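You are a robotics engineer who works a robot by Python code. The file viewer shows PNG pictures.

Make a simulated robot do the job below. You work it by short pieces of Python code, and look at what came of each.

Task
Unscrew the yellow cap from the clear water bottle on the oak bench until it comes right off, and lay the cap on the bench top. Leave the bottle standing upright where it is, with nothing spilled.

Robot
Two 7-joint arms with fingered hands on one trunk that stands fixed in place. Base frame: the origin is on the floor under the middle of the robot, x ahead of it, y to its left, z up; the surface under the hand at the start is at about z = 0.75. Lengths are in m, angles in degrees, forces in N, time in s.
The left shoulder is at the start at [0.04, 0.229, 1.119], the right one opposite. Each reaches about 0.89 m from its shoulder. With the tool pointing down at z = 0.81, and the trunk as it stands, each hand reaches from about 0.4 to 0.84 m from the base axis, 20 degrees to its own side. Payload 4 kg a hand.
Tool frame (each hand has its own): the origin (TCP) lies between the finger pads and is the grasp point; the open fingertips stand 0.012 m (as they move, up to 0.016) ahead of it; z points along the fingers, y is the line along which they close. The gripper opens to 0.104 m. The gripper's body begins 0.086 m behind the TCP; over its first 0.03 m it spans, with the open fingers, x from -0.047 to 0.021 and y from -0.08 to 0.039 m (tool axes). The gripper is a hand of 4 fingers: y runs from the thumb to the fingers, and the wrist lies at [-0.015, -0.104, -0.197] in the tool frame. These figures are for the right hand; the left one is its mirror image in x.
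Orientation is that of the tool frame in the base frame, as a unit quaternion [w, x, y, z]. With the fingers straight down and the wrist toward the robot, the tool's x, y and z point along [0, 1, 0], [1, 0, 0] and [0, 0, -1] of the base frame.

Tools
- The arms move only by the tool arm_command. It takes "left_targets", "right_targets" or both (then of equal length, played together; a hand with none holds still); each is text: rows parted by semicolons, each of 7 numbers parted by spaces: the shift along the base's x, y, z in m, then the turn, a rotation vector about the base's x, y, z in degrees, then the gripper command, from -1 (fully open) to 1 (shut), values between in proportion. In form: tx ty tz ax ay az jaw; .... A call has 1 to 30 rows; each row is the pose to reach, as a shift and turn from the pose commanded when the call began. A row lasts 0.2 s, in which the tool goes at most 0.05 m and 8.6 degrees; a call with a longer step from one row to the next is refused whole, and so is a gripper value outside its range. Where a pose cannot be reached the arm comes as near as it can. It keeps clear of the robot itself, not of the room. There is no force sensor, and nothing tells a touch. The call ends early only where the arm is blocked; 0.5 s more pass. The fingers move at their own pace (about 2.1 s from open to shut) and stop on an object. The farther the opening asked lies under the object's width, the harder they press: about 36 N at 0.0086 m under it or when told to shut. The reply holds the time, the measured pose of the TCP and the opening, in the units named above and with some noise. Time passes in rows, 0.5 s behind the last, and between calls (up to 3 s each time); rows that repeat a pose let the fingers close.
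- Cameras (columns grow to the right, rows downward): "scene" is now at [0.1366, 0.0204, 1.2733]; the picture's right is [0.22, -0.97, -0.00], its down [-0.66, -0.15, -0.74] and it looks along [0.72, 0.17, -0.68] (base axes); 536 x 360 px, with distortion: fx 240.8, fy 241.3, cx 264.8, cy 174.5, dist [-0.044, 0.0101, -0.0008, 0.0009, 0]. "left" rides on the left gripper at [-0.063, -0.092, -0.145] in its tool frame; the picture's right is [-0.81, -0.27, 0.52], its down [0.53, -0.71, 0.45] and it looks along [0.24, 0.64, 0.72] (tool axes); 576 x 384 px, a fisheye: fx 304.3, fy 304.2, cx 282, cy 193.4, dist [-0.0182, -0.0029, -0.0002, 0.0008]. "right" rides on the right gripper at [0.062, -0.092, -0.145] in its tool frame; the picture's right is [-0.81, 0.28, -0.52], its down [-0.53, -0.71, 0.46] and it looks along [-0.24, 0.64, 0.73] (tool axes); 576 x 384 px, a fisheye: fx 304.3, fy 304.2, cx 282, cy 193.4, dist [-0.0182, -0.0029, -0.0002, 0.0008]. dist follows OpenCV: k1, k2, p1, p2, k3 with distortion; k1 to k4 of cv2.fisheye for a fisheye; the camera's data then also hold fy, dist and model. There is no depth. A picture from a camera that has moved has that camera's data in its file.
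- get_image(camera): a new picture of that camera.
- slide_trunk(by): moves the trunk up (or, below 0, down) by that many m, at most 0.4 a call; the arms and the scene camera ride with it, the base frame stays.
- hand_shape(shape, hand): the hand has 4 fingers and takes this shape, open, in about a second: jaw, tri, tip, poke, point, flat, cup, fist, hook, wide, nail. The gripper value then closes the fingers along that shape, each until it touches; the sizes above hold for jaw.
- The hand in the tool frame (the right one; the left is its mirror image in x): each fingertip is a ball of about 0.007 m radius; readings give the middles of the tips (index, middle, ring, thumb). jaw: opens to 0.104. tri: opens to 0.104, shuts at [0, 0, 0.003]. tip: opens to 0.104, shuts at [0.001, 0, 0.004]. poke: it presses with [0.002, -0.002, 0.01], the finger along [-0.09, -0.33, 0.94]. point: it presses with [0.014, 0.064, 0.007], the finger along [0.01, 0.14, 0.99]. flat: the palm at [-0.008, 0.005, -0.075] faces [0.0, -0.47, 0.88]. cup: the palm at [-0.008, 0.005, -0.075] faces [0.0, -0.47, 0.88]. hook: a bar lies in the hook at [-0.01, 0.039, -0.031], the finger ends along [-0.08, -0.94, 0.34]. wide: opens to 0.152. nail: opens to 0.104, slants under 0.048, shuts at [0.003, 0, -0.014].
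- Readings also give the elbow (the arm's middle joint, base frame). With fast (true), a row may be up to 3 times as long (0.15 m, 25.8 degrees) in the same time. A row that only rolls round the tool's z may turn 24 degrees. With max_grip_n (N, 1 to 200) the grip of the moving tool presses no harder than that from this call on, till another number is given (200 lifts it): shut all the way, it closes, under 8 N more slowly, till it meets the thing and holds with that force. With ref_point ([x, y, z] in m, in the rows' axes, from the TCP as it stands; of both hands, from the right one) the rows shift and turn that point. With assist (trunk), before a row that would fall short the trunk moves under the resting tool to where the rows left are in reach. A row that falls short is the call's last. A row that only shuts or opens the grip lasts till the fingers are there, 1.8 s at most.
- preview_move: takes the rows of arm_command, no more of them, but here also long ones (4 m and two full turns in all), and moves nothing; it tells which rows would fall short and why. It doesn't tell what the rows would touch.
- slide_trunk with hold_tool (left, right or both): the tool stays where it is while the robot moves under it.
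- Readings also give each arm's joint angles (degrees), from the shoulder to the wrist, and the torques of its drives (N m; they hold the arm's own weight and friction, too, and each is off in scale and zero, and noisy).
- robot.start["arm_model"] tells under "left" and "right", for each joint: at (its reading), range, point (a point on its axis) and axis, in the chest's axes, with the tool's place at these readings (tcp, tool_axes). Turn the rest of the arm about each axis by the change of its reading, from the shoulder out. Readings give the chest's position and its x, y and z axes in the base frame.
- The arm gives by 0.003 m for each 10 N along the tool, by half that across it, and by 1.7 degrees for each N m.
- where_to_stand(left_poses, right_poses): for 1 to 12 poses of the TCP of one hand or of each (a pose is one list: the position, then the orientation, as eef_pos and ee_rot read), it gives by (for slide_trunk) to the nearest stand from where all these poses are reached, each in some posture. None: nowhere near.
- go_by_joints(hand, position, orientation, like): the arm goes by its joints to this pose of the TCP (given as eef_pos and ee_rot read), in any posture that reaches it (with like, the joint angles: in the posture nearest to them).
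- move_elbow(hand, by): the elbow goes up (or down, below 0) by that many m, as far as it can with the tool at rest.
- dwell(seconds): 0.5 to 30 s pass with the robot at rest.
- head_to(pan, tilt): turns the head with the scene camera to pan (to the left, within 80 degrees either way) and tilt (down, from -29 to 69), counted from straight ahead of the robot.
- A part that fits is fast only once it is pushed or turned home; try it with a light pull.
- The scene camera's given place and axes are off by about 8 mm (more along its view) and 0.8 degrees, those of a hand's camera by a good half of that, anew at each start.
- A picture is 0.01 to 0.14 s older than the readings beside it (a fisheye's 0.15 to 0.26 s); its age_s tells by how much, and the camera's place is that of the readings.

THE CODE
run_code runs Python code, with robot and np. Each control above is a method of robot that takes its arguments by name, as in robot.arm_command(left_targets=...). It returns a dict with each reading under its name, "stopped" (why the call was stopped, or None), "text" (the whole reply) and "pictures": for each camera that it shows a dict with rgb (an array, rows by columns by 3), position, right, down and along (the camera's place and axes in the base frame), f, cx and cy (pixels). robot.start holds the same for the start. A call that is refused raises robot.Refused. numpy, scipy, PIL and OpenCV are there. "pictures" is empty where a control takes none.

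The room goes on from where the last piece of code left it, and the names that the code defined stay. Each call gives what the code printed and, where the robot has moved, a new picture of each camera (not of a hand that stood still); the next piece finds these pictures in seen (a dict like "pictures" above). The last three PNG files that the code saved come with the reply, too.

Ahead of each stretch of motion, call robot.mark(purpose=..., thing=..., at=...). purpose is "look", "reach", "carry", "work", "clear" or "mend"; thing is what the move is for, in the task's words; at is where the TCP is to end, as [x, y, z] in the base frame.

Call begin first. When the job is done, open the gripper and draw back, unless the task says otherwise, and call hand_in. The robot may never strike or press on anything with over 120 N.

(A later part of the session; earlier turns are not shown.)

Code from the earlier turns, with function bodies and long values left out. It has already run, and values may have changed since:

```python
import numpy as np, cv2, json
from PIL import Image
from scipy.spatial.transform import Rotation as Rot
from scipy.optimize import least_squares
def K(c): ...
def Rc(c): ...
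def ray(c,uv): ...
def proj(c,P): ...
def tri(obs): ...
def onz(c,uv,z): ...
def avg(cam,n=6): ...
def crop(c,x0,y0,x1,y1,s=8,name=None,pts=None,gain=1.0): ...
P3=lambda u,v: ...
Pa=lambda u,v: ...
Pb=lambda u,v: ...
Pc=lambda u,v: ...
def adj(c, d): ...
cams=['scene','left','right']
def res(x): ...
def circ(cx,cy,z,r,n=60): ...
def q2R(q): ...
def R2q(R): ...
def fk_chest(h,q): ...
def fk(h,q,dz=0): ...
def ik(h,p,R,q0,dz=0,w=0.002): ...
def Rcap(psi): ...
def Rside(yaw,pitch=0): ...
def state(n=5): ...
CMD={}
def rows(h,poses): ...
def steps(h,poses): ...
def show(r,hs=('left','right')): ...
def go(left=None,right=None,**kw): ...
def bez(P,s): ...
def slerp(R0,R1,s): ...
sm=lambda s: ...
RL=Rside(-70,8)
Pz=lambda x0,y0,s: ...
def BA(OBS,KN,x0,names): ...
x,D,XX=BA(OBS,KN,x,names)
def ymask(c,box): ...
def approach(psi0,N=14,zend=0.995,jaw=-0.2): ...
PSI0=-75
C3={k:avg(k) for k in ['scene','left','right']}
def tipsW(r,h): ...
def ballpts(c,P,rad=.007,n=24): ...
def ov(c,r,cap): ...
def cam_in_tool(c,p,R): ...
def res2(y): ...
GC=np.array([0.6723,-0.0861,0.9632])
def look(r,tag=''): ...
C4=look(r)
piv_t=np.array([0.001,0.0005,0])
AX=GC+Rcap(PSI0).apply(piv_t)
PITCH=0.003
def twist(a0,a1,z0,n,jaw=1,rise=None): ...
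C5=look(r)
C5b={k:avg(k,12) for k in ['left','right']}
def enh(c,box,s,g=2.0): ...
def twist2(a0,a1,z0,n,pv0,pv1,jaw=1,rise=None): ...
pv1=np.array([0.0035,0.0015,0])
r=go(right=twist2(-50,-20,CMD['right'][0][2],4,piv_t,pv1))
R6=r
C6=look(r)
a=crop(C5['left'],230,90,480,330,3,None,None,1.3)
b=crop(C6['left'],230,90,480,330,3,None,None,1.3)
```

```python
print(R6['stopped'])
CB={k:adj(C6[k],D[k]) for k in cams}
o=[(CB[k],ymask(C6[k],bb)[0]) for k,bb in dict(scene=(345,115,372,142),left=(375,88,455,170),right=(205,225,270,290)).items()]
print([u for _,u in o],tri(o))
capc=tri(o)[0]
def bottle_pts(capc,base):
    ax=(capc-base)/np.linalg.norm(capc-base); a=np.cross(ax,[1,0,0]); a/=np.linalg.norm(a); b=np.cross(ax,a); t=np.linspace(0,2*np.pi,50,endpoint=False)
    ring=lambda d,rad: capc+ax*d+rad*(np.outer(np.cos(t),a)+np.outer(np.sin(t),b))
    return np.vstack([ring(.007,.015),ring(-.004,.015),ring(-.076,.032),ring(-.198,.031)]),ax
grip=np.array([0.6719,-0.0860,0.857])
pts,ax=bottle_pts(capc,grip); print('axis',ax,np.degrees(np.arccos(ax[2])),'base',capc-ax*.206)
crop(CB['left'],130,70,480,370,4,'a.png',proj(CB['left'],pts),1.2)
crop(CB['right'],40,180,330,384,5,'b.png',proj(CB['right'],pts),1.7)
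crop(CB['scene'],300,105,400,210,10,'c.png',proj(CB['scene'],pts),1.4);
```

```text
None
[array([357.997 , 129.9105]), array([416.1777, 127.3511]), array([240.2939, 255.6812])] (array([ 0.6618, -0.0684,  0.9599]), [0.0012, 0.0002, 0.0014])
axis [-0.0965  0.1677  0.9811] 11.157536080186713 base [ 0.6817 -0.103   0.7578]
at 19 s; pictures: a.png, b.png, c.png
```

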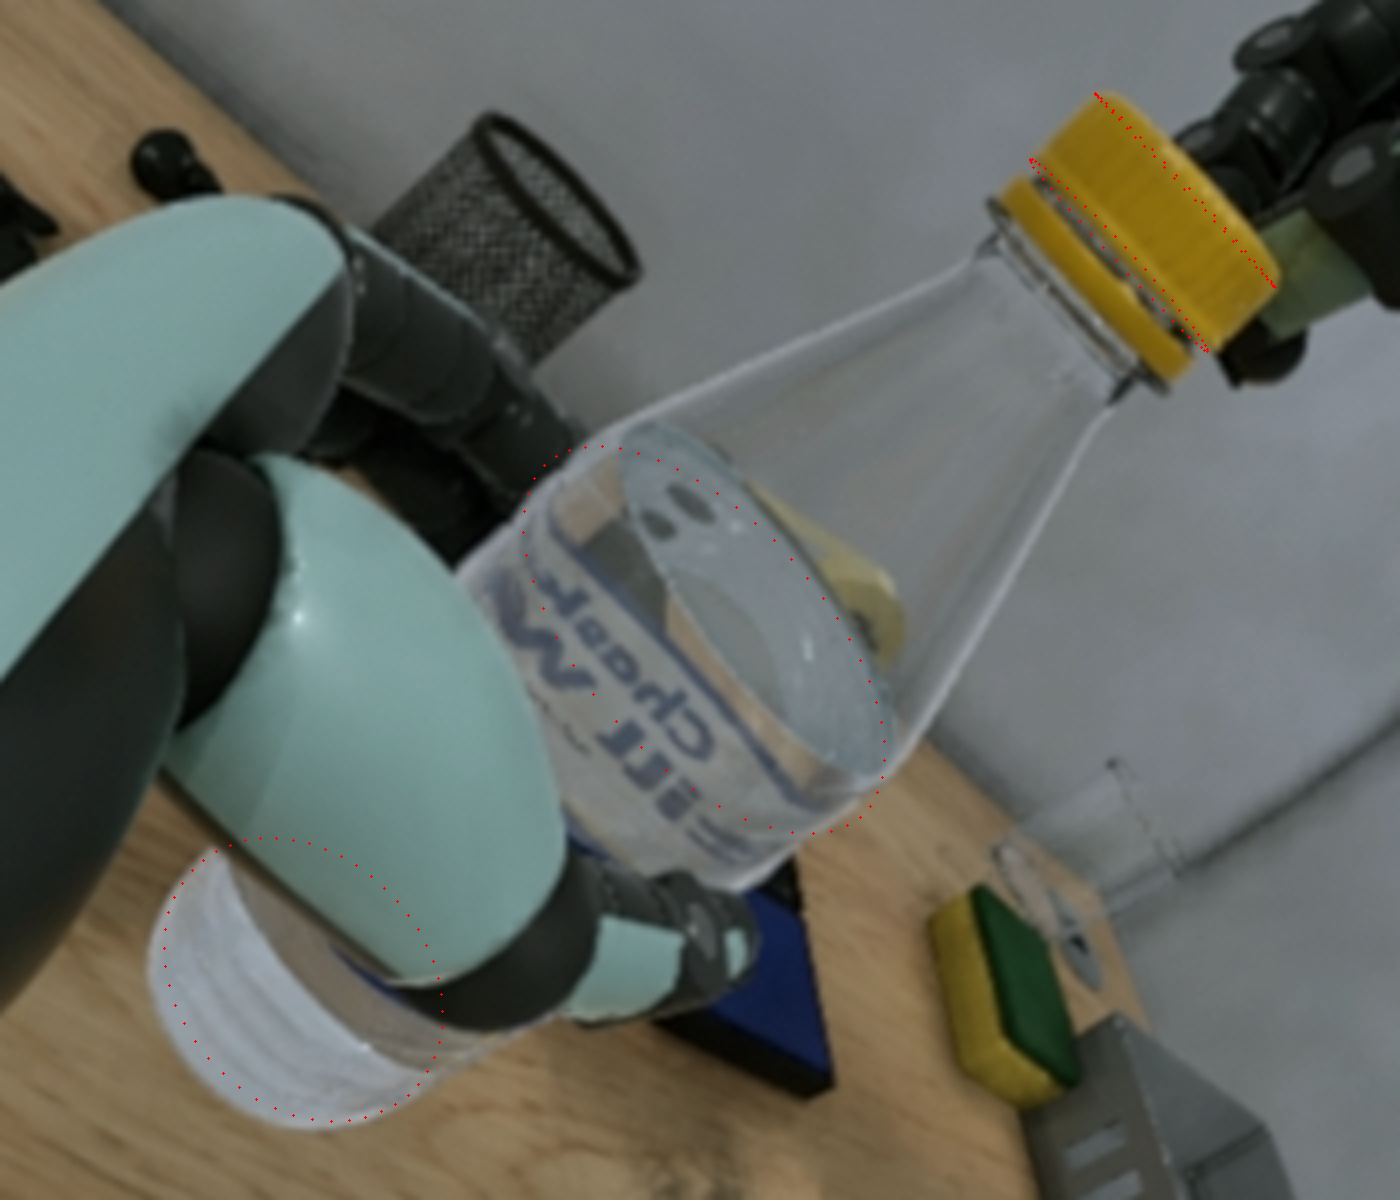

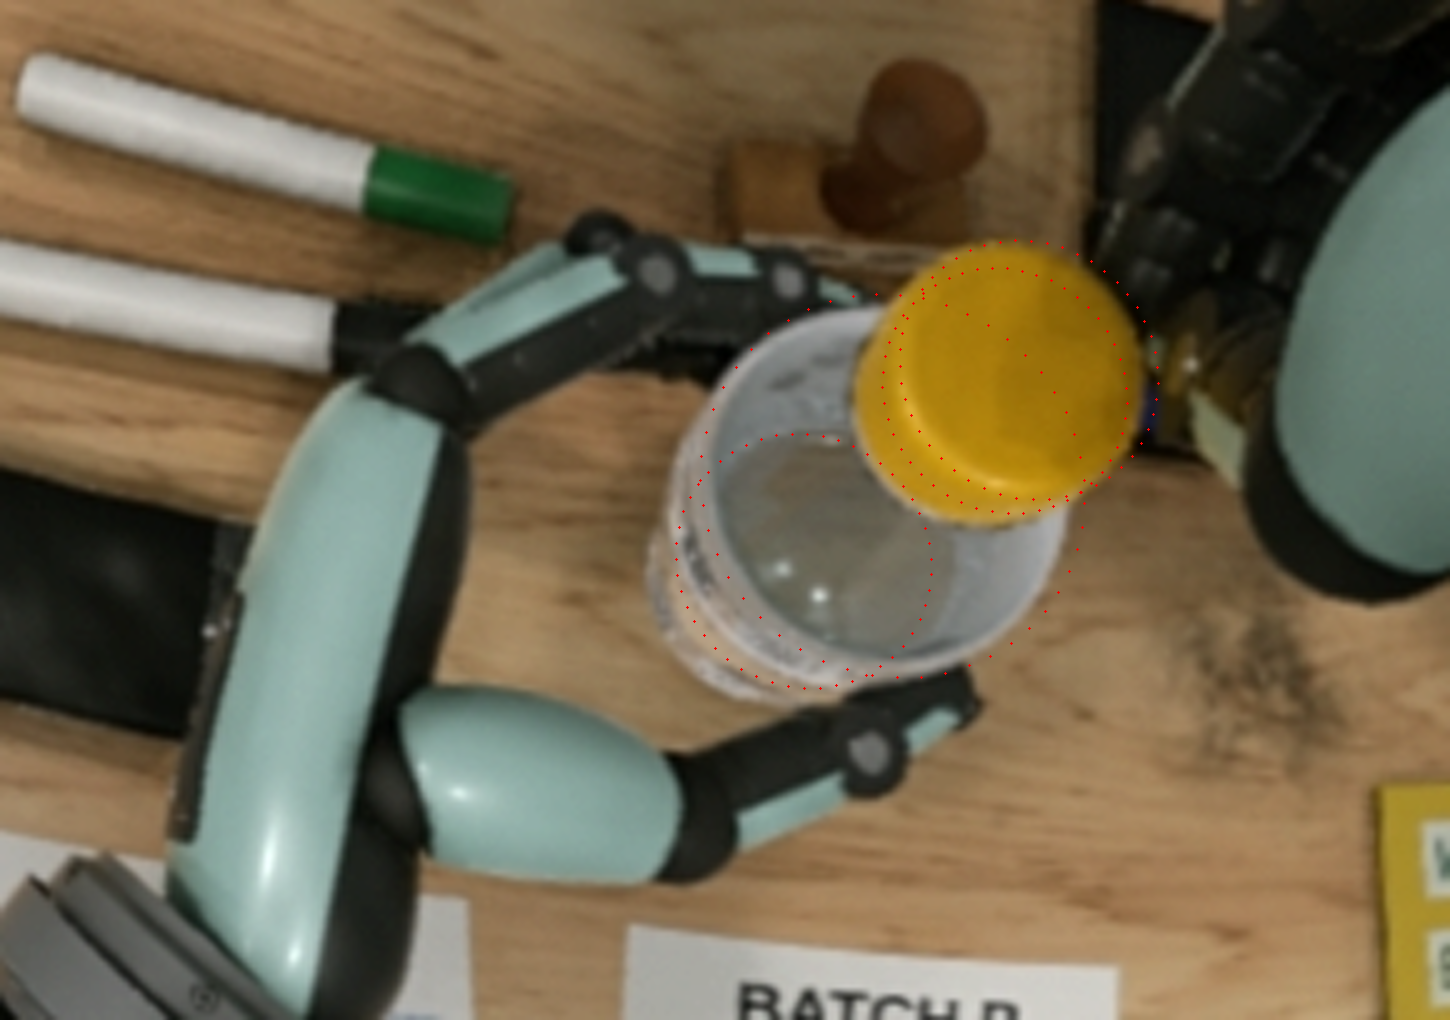

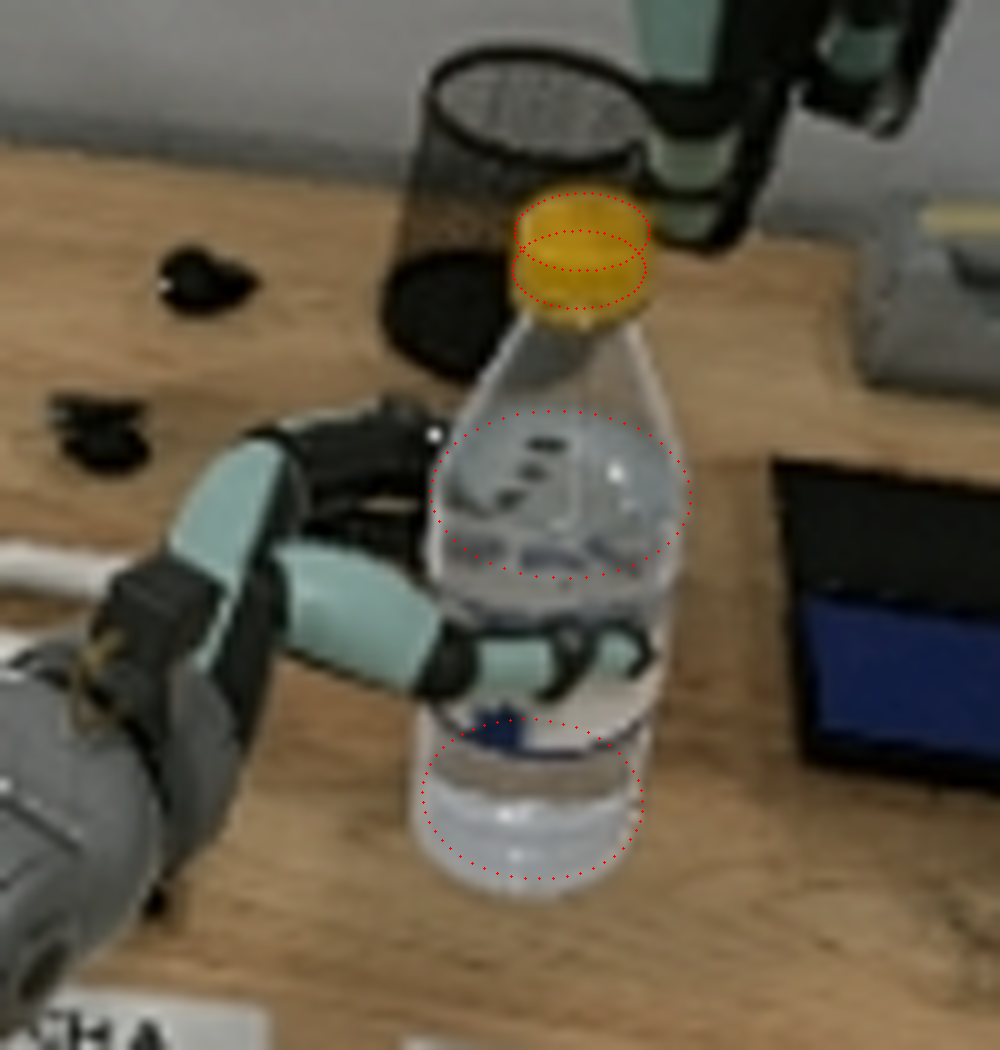

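```python
Pq=Pz(40,180,5)
pl=np.array(R6['left_eef_pos']); Rl=q2R(R6['left_ee_rot'])
def on_tool_plane(c,uv,xt):
    o,d=ray(c,uv); o=Rl.inv().apply(o-pl); d=Rl.inv().apply(d); return o+d*(xt-o[0])/d[0]
for n,uv,xt in [('palm top',(468,470),0),('palm mid',(462,570),0),('palm low',(430,680),0),('thenar1',(480,688),-.002),('thenar2',(600,710),-.002),('thenar3',(675,755),-.002),('thumb prox',(750,735),0),('thumb ip',(820,708),0),('thumb tip',(960,668),0),
    ('mcp',(420,395),-.015),('prox inner',(560,385),-.006),('pip',(657,272),-.014),('pip inner',(650,335),-.006),('dip',(790,280),-.014),('thumb ipj',(870,750),-.01),('thumb mcp',(705,820),-.008)]:
    print(n,on_tool_plane(CB['right'],Pq(*uv),xt))
# fit lean from the base outline
def fit_base(obs,capc,b0,rad=.031,d=-.198):
    def f(b):
        P,ax=bottle_pts(capc,np.r_[b,0.76]); ring=P[-50:]; ring=np.vstack([ring+(np.roll(ring,-1,0)-ring)*s for s in np.linspace(0,1,8,endpoint=False)]); r=[]
        for c,uvs in obs:
            q=proj(c,ring); ce=q.mean(0)
            for uv in uvs:
                i=np.argmin(np.linalg.norm(q-uv,axis=1)); r.append(np.linalg.norm(np.array(uv)-ce)-np.linalg.norm(q[i]-ce))
        return r
    s=least_squares(f,b0,diff_step=1e-3); return s.x,np.round(s.fun,1)
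PA=Pz(130,70,4); PS=Pz(300,105,10)
b,e=fit_base([(CB['left'],[PA(150,960),PA(185,1055),PA(260,1115),PA(340,1130)]),(CB['right'],[Pq(648,580),Pq(675,655),Pq(740,698)]),(CB['scene'],[PS(412,820),PS(455,875),PS(530,897),PS(605,872)])],capc,np.array([.677,-.097]))
pts,ax=bottle_pts(capc,np.r_[b,.76]); print(b,e,ax,np.degrees(np.arccos(ax[2])))
print('axis point at grip height in tool',Rl.inv().apply(capc-ax*.103-pl))
```

```text
palm top [ 0.      0.0156 -0.0722]
palm mid [ 0.     -0.0002 -0.0769]
palm low [ 0.     -0.0165 -0.0863]
thenar1 [-0.002  -0.0191 -0.0791]
thenar2 [-0.002  -0.0258 -0.0604]
thenar3 [-0.002  -0.0353 -0.0501]
thumb prox [ 0.     -0.0348 -0.0353]
thumb ip [-0.     -0.0332 -0.0212]
thumb tip [ 0.     -0.0325  0.0082]
mcp [-0.015   0.0245 -0.0818]
prox inner [-0.006   0.0266 -0.0553]
pip [-0.014   0.0422 -0.0369]
pip inner [-0.006   0.0339 -0.0371]
dip [-0.014   0.0392 -0.012 ]
thumb ipj [-0.01   -0.0421 -0.0196]
thumb mcp [-0.008  -0.0463 -0.0507]
[ 0.6773 -0.0984] [-2.1 -1.7 -1.2  0.3  2.1  2.4  1.3 -0.1  0.5  1.   0.8] [-0.0768  0.1478  0.986 ] 9.58963047138023
axis point at grip height in tool [ 0.0006 -0.0013 -0.0029]
at 19 s; pictures: none, as the robot has not moved
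```

```python
rv=np.cross(ax,[0,0,1.]); rv=rv/np.linalg.norm(rv)*np.arccos(ax[2]); Rfix=Rot.from_rotvec(rv)
RL2=Rfix*RL
off=RL2.apply([0.0006,-0.0013,-0.0029])
tgt=np.array([0.6724,-0.0858,0])-np.r_[off[:2],0]+np.array([0.0012,0.0012,0.8545])
pL=CMD['left'][0].copy(); pR=CMD['right'][0].copy()
N=10; Ls=[];Rs=[]
upR=np.array([0.6723,-0.0861,0.993])
for i in range(1,N+1):
    s=sm((i-2)/6); zb=0.0048*sm(i/2)*(1-sm((i-7)/3))
    Ls.append((pL+(tgt-pL)*s+[0,0,zb],slerp(RL,RL2,s),1))
    u=sm(i/3); a=-20+(-75+20)*(0.5*sm((i-1)/9)+0.5*max(0,i-1)/9)
    Rs.append((np.r_[pR[:2]+(upR[:2]-pR[:2])*sm((i-2)/6),pR[2]+(upR[2]-pR[2])*u],Rcap(a),1+(-0.1-1)*min(1,max(0,i-1)/6)))
print(steps('left',Ls).max(0),steps('right',Rs).max(0),tgt)
robot.mark(purpose='mend',thing='clear water bottle',at=tgt.tolist())
r=go(left=Ls,right=Rs); show(r); R7=r
C7={k:avg(k,5) for k in cams}; CB={k:adj(C7[k],D[k]) for k in cams}
def capfind(C,guess):
    o=[]
    for k in cams:
        c=adj(C[k],D[k]); q=proj(c,guess)[0]; rad=0.028*c['f']/np.linalg.norm(guess-c['position'])
        bb=(int(max(0,q[0]-rad)),int(max(0,q[1]-rad)),int(q[0]+rad),int(q[1]+rad)); o.append((c,ymask(C[k],bb)[0]))
    return tri(o)
capc,e=capfind(C7,np.array([.672,-.086,.96])); print(capc,e)
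pts,_=bottle_pts(capc,capc-[0,0,.2])
crop(CB['left'],110,70,480,384,4,'a.png',proj(CB['left'],pts),1.2)
crop(CB['right'],100,180,330,384,5,'b.png',proj(CB['right'],pts),1.7)
crop(CB['scene'],300,105,400,210,10,'c.png',proj(CB['scene'],pts),1.4);
```

```text
[0.0024 2.3086] [0.0141 7.62  ] [ 0.6758 -0.0869  0.8545]
t 21.8 stopped None
left pos [0.6736, -0.088, 0.859] err mm [-2.2 -1.1  4.5] rot err [ 0.1 -0.3  0. ] w 0.046
  q [30.5, 1.3, -32.2, 83.9, 13.5, -33.0, 83.6] tau [13.13, -3.15, 2.3, 6.61, -0.09, 0.2, -0.18] elb [0.2379, 0.2205, 0.8363]
  tips [[-0.0075, 0.033, 0.004], [0.0098, 0.0346, 0.0041], [0.0261, 0.0342, 0.0], [-0.0004, -0.0323, 0.0036]]
right pos [0.6709, -0.0859, 0.994] err mm [-1.4  0.2  1. ] rot err [ 0.   0.6 -0.1] w 0.0559
  q [99.5, 0.4, -94.0, 48.0, 66.4, -111.8, 115.2] tau [22.11, 0.45, 5.52, -2.59, -0.61, -0.19, -0.06] elb [0.3818, -0.2007, 1.1762]
  tips [[0.0091, 0.0365, 0.0046], [-0.0082, 0.0359, 0.0039], [-0.0249, -0.0078, -0.0556], [0.0001, -0.0365, 0.0032]]
chest [0.0155, 0.0006, 1.1206]
[ 0.6732 -0.0774  0.9575] [0.0003, 0.0011, 0.0013]
at 22 s; pictures: scene, right, left, a.png, b.png, c.png
```

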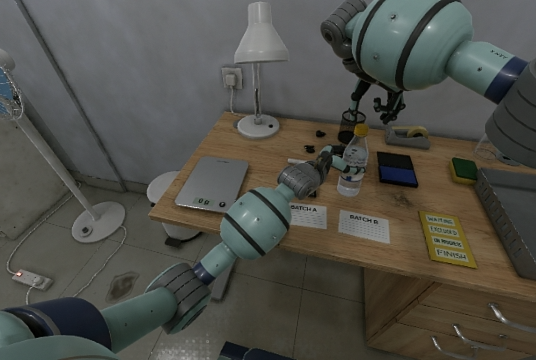

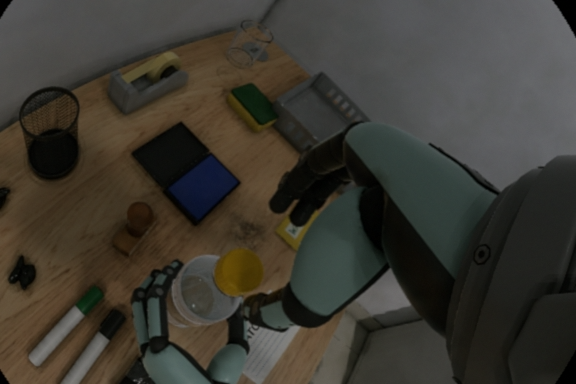

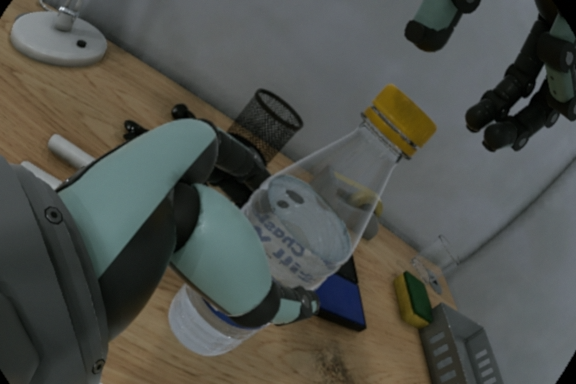

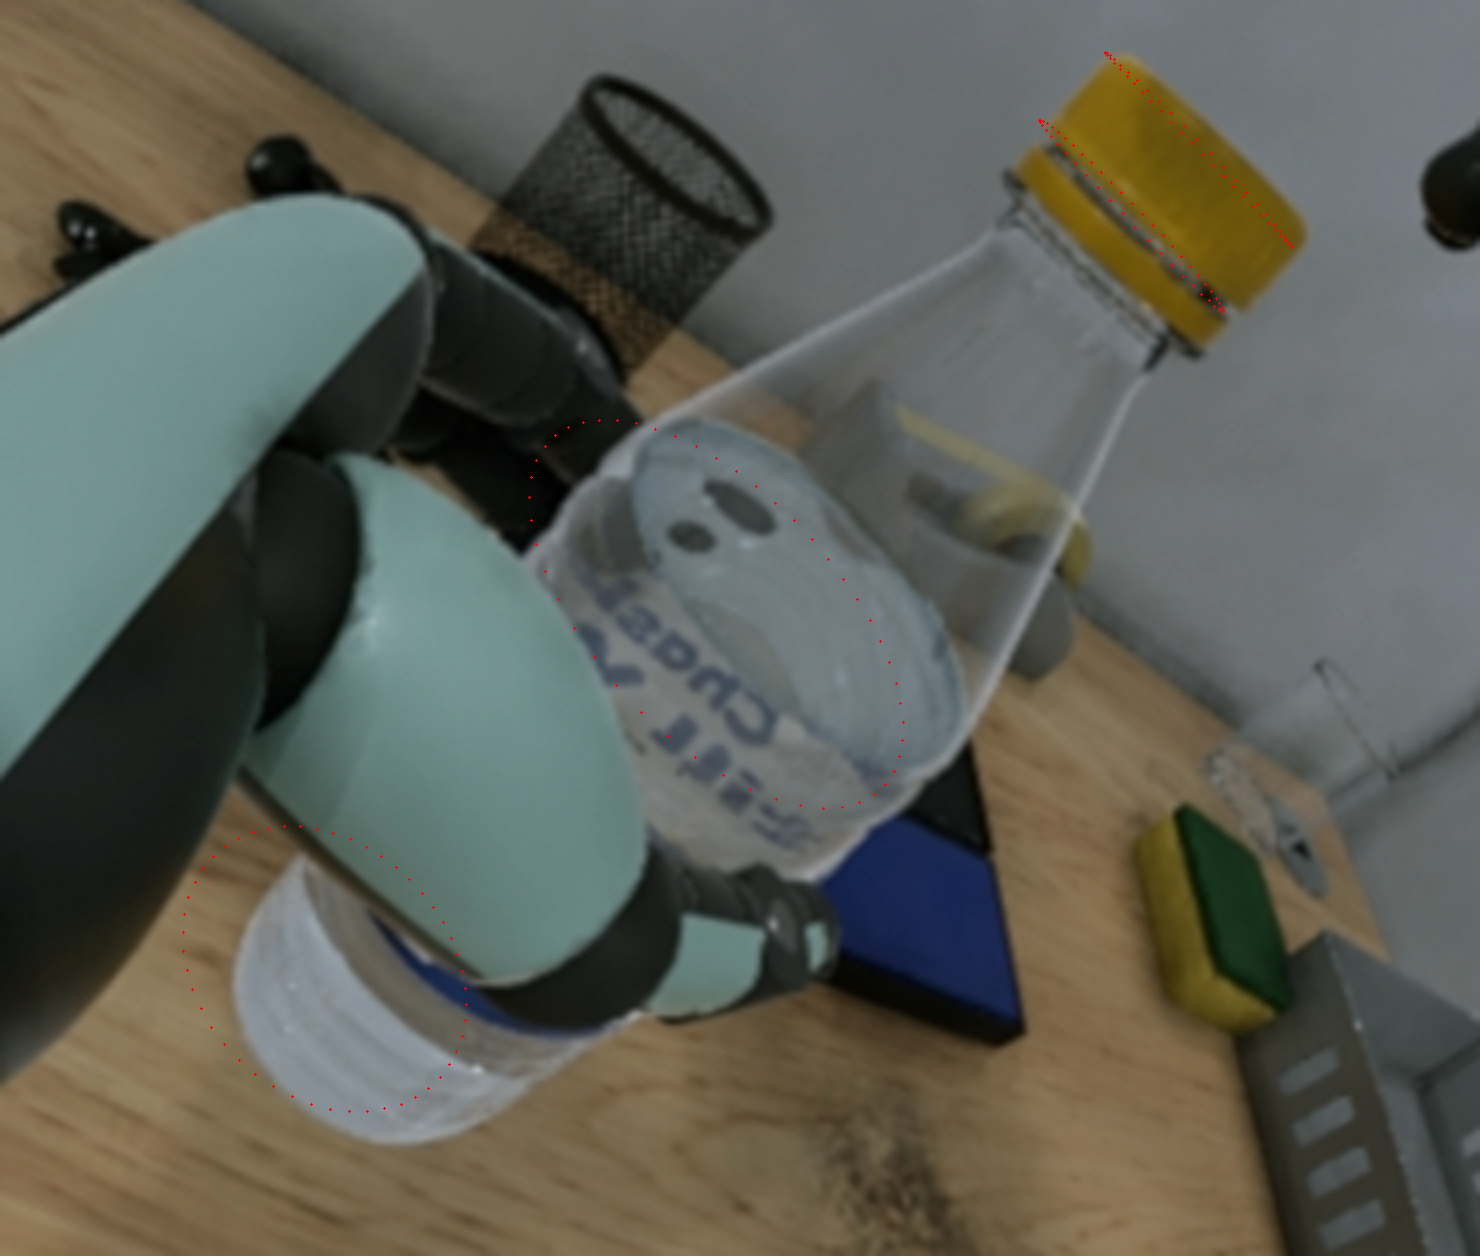

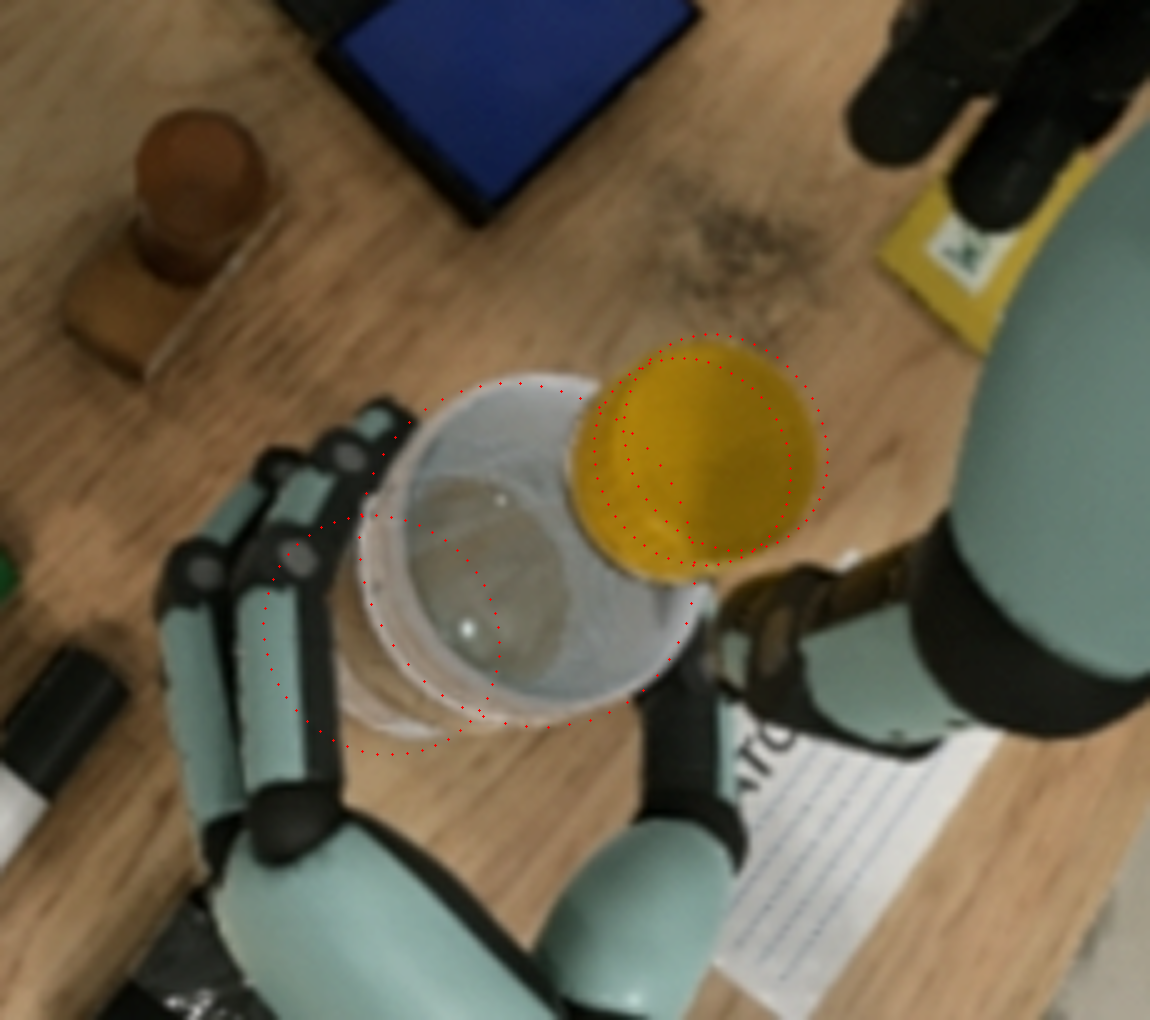

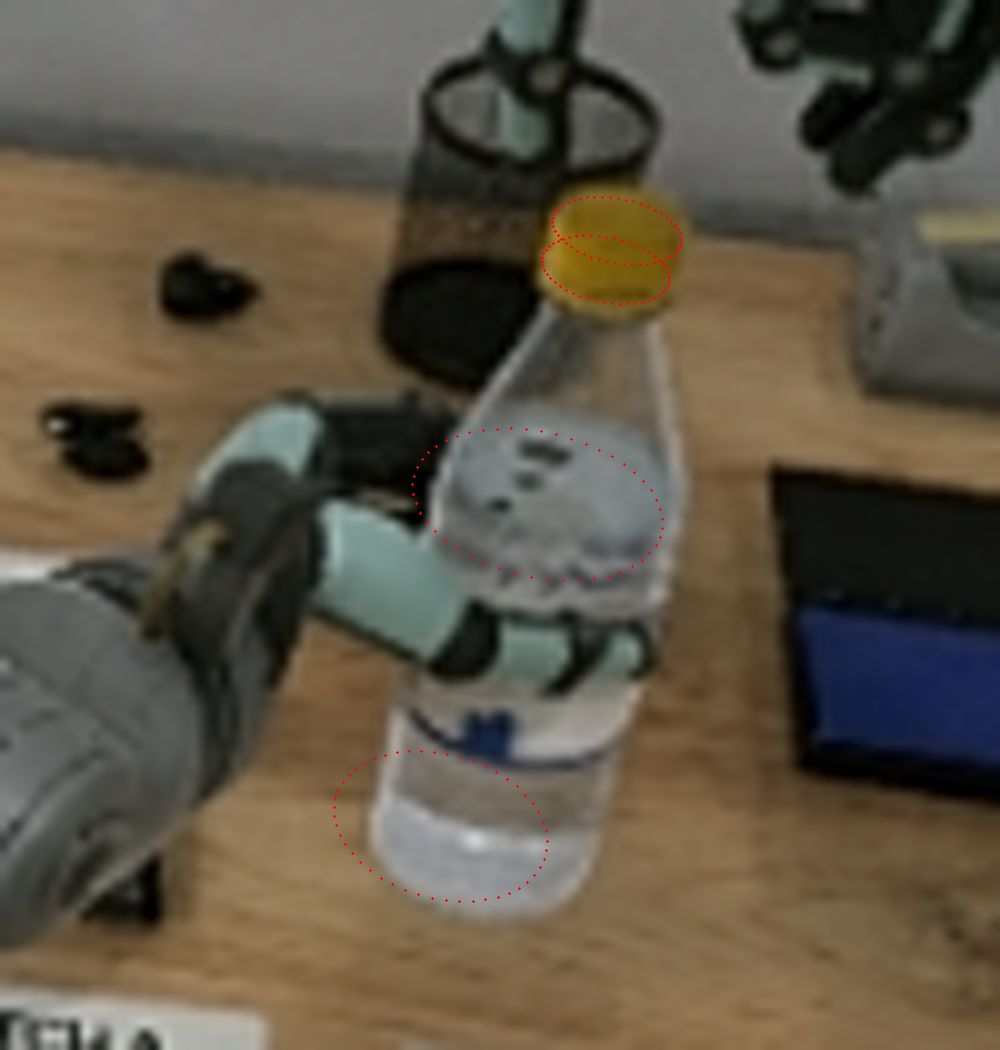

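```python
PA=Pz(110,70,4); Pq2=Pz(100,180,5)
b,e=fit_base([(CB['left'],[PA(234,985),PA(265,1070),PA(340,1130),PA(420,1140)]),(CB['right'],[Pq2(345,700),Pq2(420,737)]),(CB['scene'],[PS(372,835),PS(410,890),PS(495,917),PS(570,895)])],capc,np.array([.671,-.091]))
_,ax=bottle_pts(capc,np.r_[b,.76]); print(b,e,ax,np.degrees(np.arccos(ax[2])))
B2=b.copy()
RL3=Rside(-70,0)
deep=np.r_[B2,0.866]+RL3.apply([0,0,0.034])+[0.0012,0.0006,0]
pL=CMD['left'][0].copy(); Ls=[]
Ls.append((pL+[0,0,0.002],RL2,0.15)); Ls.append((pL+[0,0,0.003],RL2,-0.1)); Ls.append((pL+[0,0,0.003],RL2,-0.3)); Ls.append((pL+[0,0,0.003],RL2,-0.55))
p1=pL+[0,0,0.003]
for i in range(1,9):
    s=sm(i/8); Ls.append((p1+(deep-p1)*s,slerp(RL2,RL3,s),-0.58))
print(steps('left',Ls).max(0),deep); print(robot.preview_move(left_targets=rows('left',Ls))['text'])
robot.mark(purpose='mend',thing='clear water bottle',at=deep.tolist())
r=go(left=Ls); show(r); R8=r
C8={k:avg(k,5) for k in cams}; CB={k:adj(C8[k],D[k]) for k in cams}
capc,e=capfind(C8,np.r_[B2,.96]); print(capc,e)
pts,_=bottle_pts(capc,capc-[0,0,.2])
crop(CB['left'],60,40,480,384,3,'a.png',proj(CB['left'],pts),1.2)
crop(CB['right'],100,180,330,384,5,'b.png',proj(CB['right'],pts),1.7)
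crop(CB['scene'],300,105,400,210,10,'c.png',proj(CB['scene'],pts),1.4);
print('axis in left tool',q2R(r['left_ee_rot']).inv().apply(np.r_[capc[:2],.866]-r['left_eef_pos']))
```

```text
[ 0.6699 -0.0886] [-0.9  0.   0.2 -0.7  0.   1.2 -0.   0.3  0.4  0.4] [0.0167 0.0564 0.9983] 3.370913495787533
[0.0064 3.2226] [ 0.6828 -0.1199  0.866 ]
every row is in reach
left fingertips at the last pose, as now bent (base frame): [[0.713, -0.113, 0.874], [0.715, -0.112, 0.857], [0.713, -0.108, 0.84], [0.652, -0.134, 0.867]]
t 25.6 stopped None
left pos [0.6816, -0.1197, 0.8668] err mm [-1.2  0.2  0.8] rot err [0.4 0.2 0.3] w 0.0823
  q [29.8, -3.4, -32.3, 73.1, 14.7, -9.9, 87.9] tau [14.76, -4.32, 2.28, 8.46, -0.12, 0.66, -0.16] elb [0.2339, 0.1933, 0.8338]
  tips [[-0.0059, 0.0476, 0.0043], [0.0109, 0.048, 0.004], [0.0279, 0.048, -0.0002], [0.0007, -0.0483, 0.0028]]
right pos [0.6712, -0.0858, 0.9939] err mm [-1.1  0.3  0.9] rot err [-0.1  0.6  0.1] w 0.0559
  q [99.7, 0.3, -94.0, 47.8, 66.4, -111.9, 114.9] tau [22.19, 0.79, 5.79, -2.56, -0.5, -0.25, -0.01] elb [0.3786, -0.2025, 1.175]
  tips [[0.0091, 0.0365, 0.0046], [-0.0082, 0.0359, 0.0039], [-0.0249, -0.0078, -0.0556], [0.0001, -0.0365, 0.0032]]
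chest [0.0164, 0.0003, 1.1184]
[ 0.6683 -0.0879  0.9584] [0.0019, 0.003, 0.0033]
axis in left tool [ 0.0011 -0.0015 -0.0344]
at 26 s; pictures: scene, left, a.png, b.png, c.png
```

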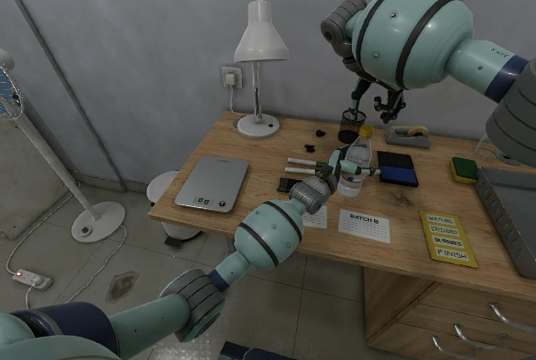

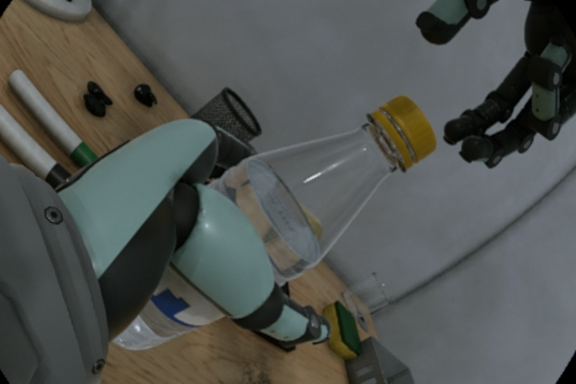

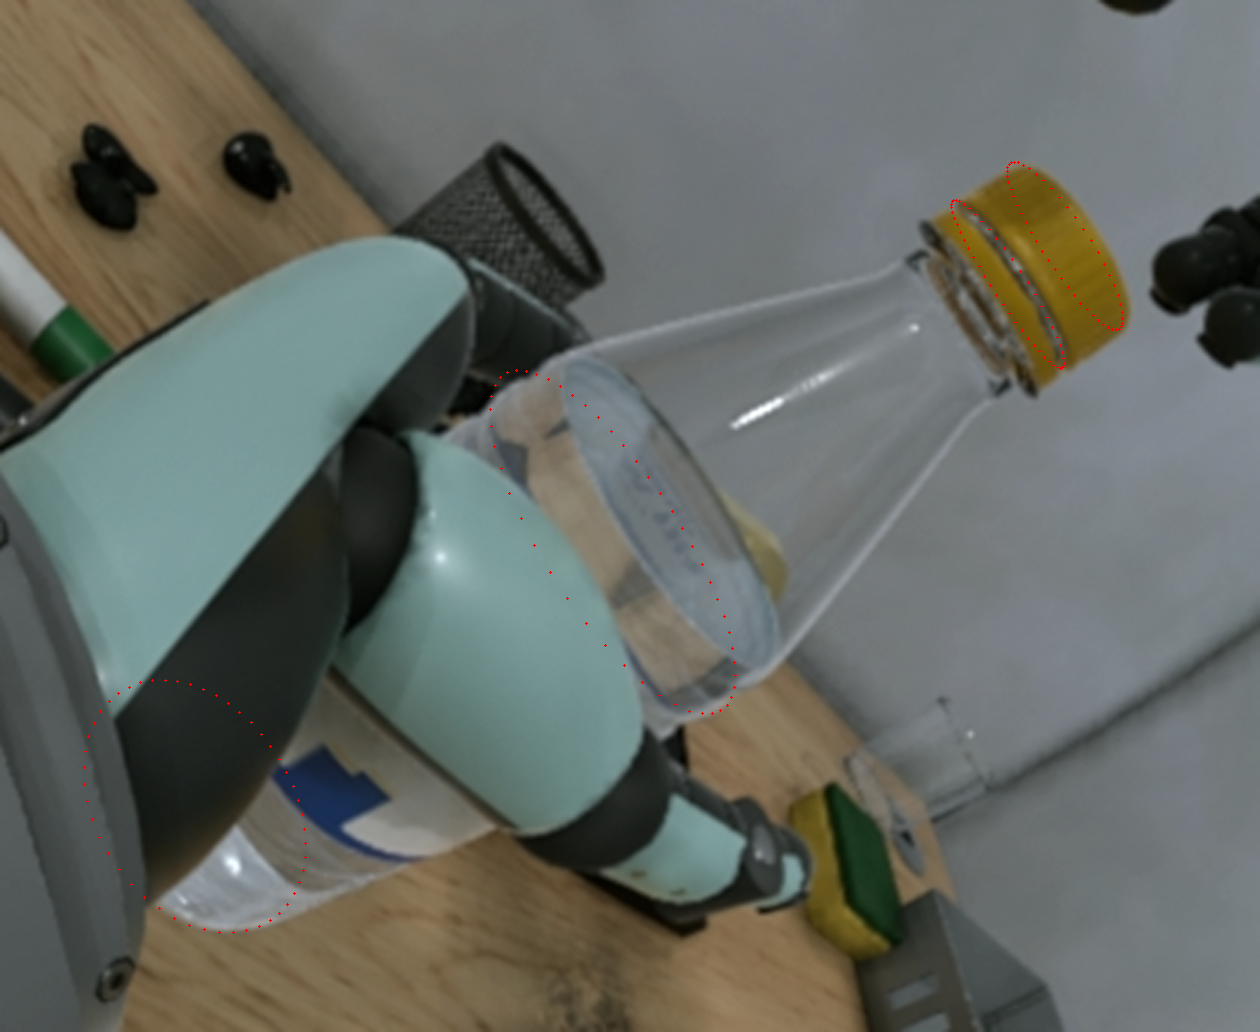

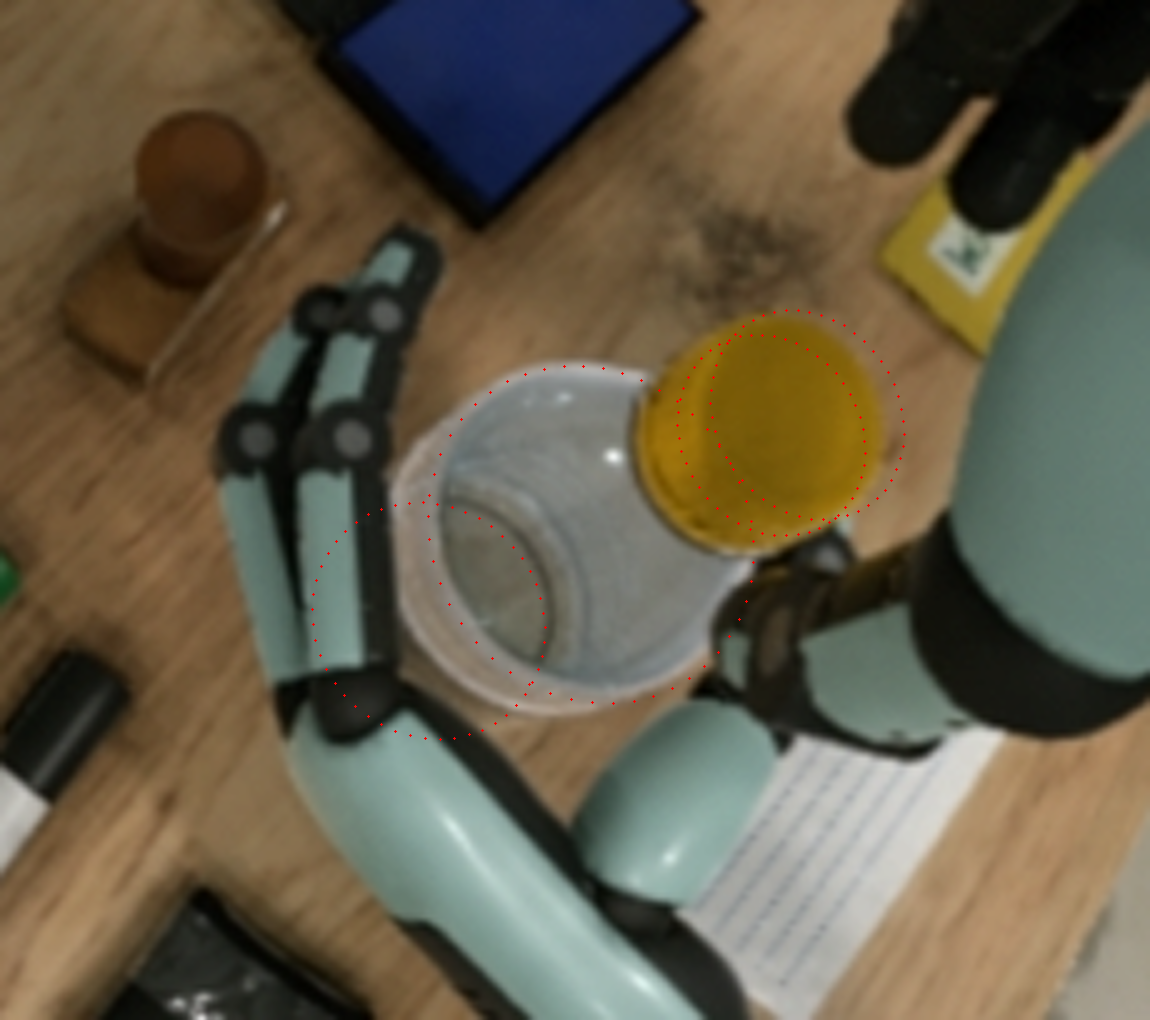

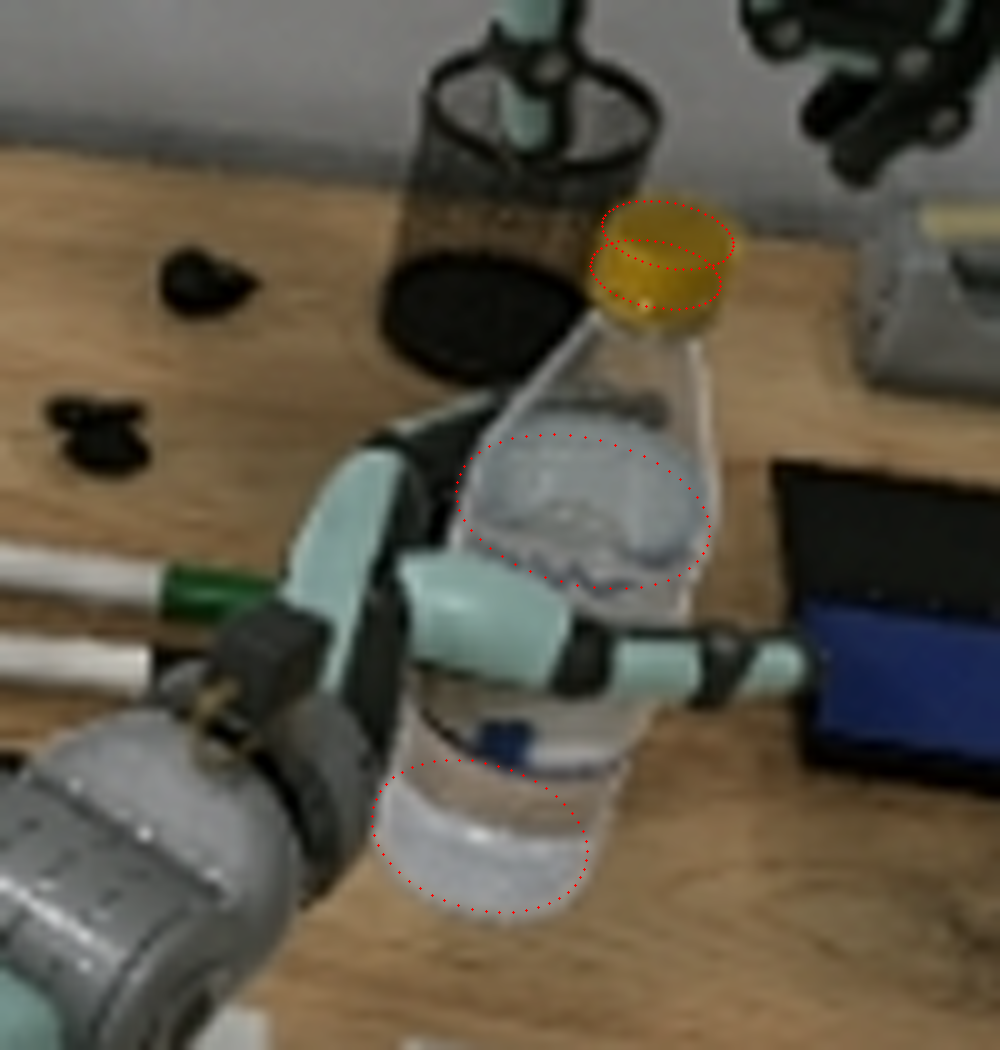

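```python
deep2=deep+RL3.apply([0,-0.0005,0.003]); deep3=deep2-[0,0,0.002]
robot.mark(purpose='mend',thing='clear water bottle',at=deep3.tolist())
r=go(left=[(deep2,RL3,-0.4),(deep2,RL3,1),(deep3,RL3,1)],max_grip_n=30); show(r); R9=r
C9={k:avg(k,5) for k in cams}; CB={k:adj(C9[k],D[k]) for k in cams}
capc,e=capfind(C9,np.r_[B2,.96]); print(capc,e)
pts,_=bottle_pts(capc,capc-[0,0,.2])
crop(CB['left'],60,40,480,384,3,'a.png',proj(CB['left'],pts),1.2)
crop(CB['right'],100,180,330,384,5,'b.png',proj(CB['right'],pts),1.7)
crop(CB['scene'],300,105,400,210,10,'c.png',proj(CB['scene'],pts),1.4);
print('axis in left tool',q2R(r['left_ee_rot']).inv().apply(np.r_[capc[:2],.866]-r['left_eef_pos']))
```

```text
t 28.9 stopped None
left pos [0.6811, -0.1233, 0.8665] err mm [-2.2 -0.4  2.5] rot err [0.4 0.1 0.2] w 0.0288
  q [30.6, -2.8, -34.1, 72.2, 8.4, -9.0, 95.5] tau [13.32, -2.8, 1.96, 6.36, 0.0, 0.25, -0.11] elb [0.2385, 0.1937, 0.8347]
  tips [[-0.0058, 0.0231, 0.0019], [0.0093, 0.0099, 0.0015], [0.027, 0.0167, -0.0005], [-0.0019, -0.0167, 0.0009]]
right pos [0.6708, -0.0859, 0.9942] err mm [-1.5  0.2  1.2] rot err [-0.1  0.6  0.1] w 0.0559
  q [99.6, 0.3, -94.0, 47.9, 66.4, -111.8, 115.0] tau [22.49, 0.51, 5.85, -2.68, -0.54, -0.24, 0.0] elb [0.3786, -0.2025, 1.175]
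  tips [[0.0091, 0.0365, 0.0046], [-0.0082, 0.0359, 0.0039], [-0.0249, -0.0078, -0.0556], [0.0001, -0.0365, 0.0032]]
chest [0.015, 0.0003, 1.1196]
[ 0.6686 -0.0862  0.9578] [0.0013, 0.0021, 0.0025]
axis in left tool [ 0.0008  0.0011 -0.0392]
at 29 s; pictures: scene, left, a.png, b.png, c.png
```

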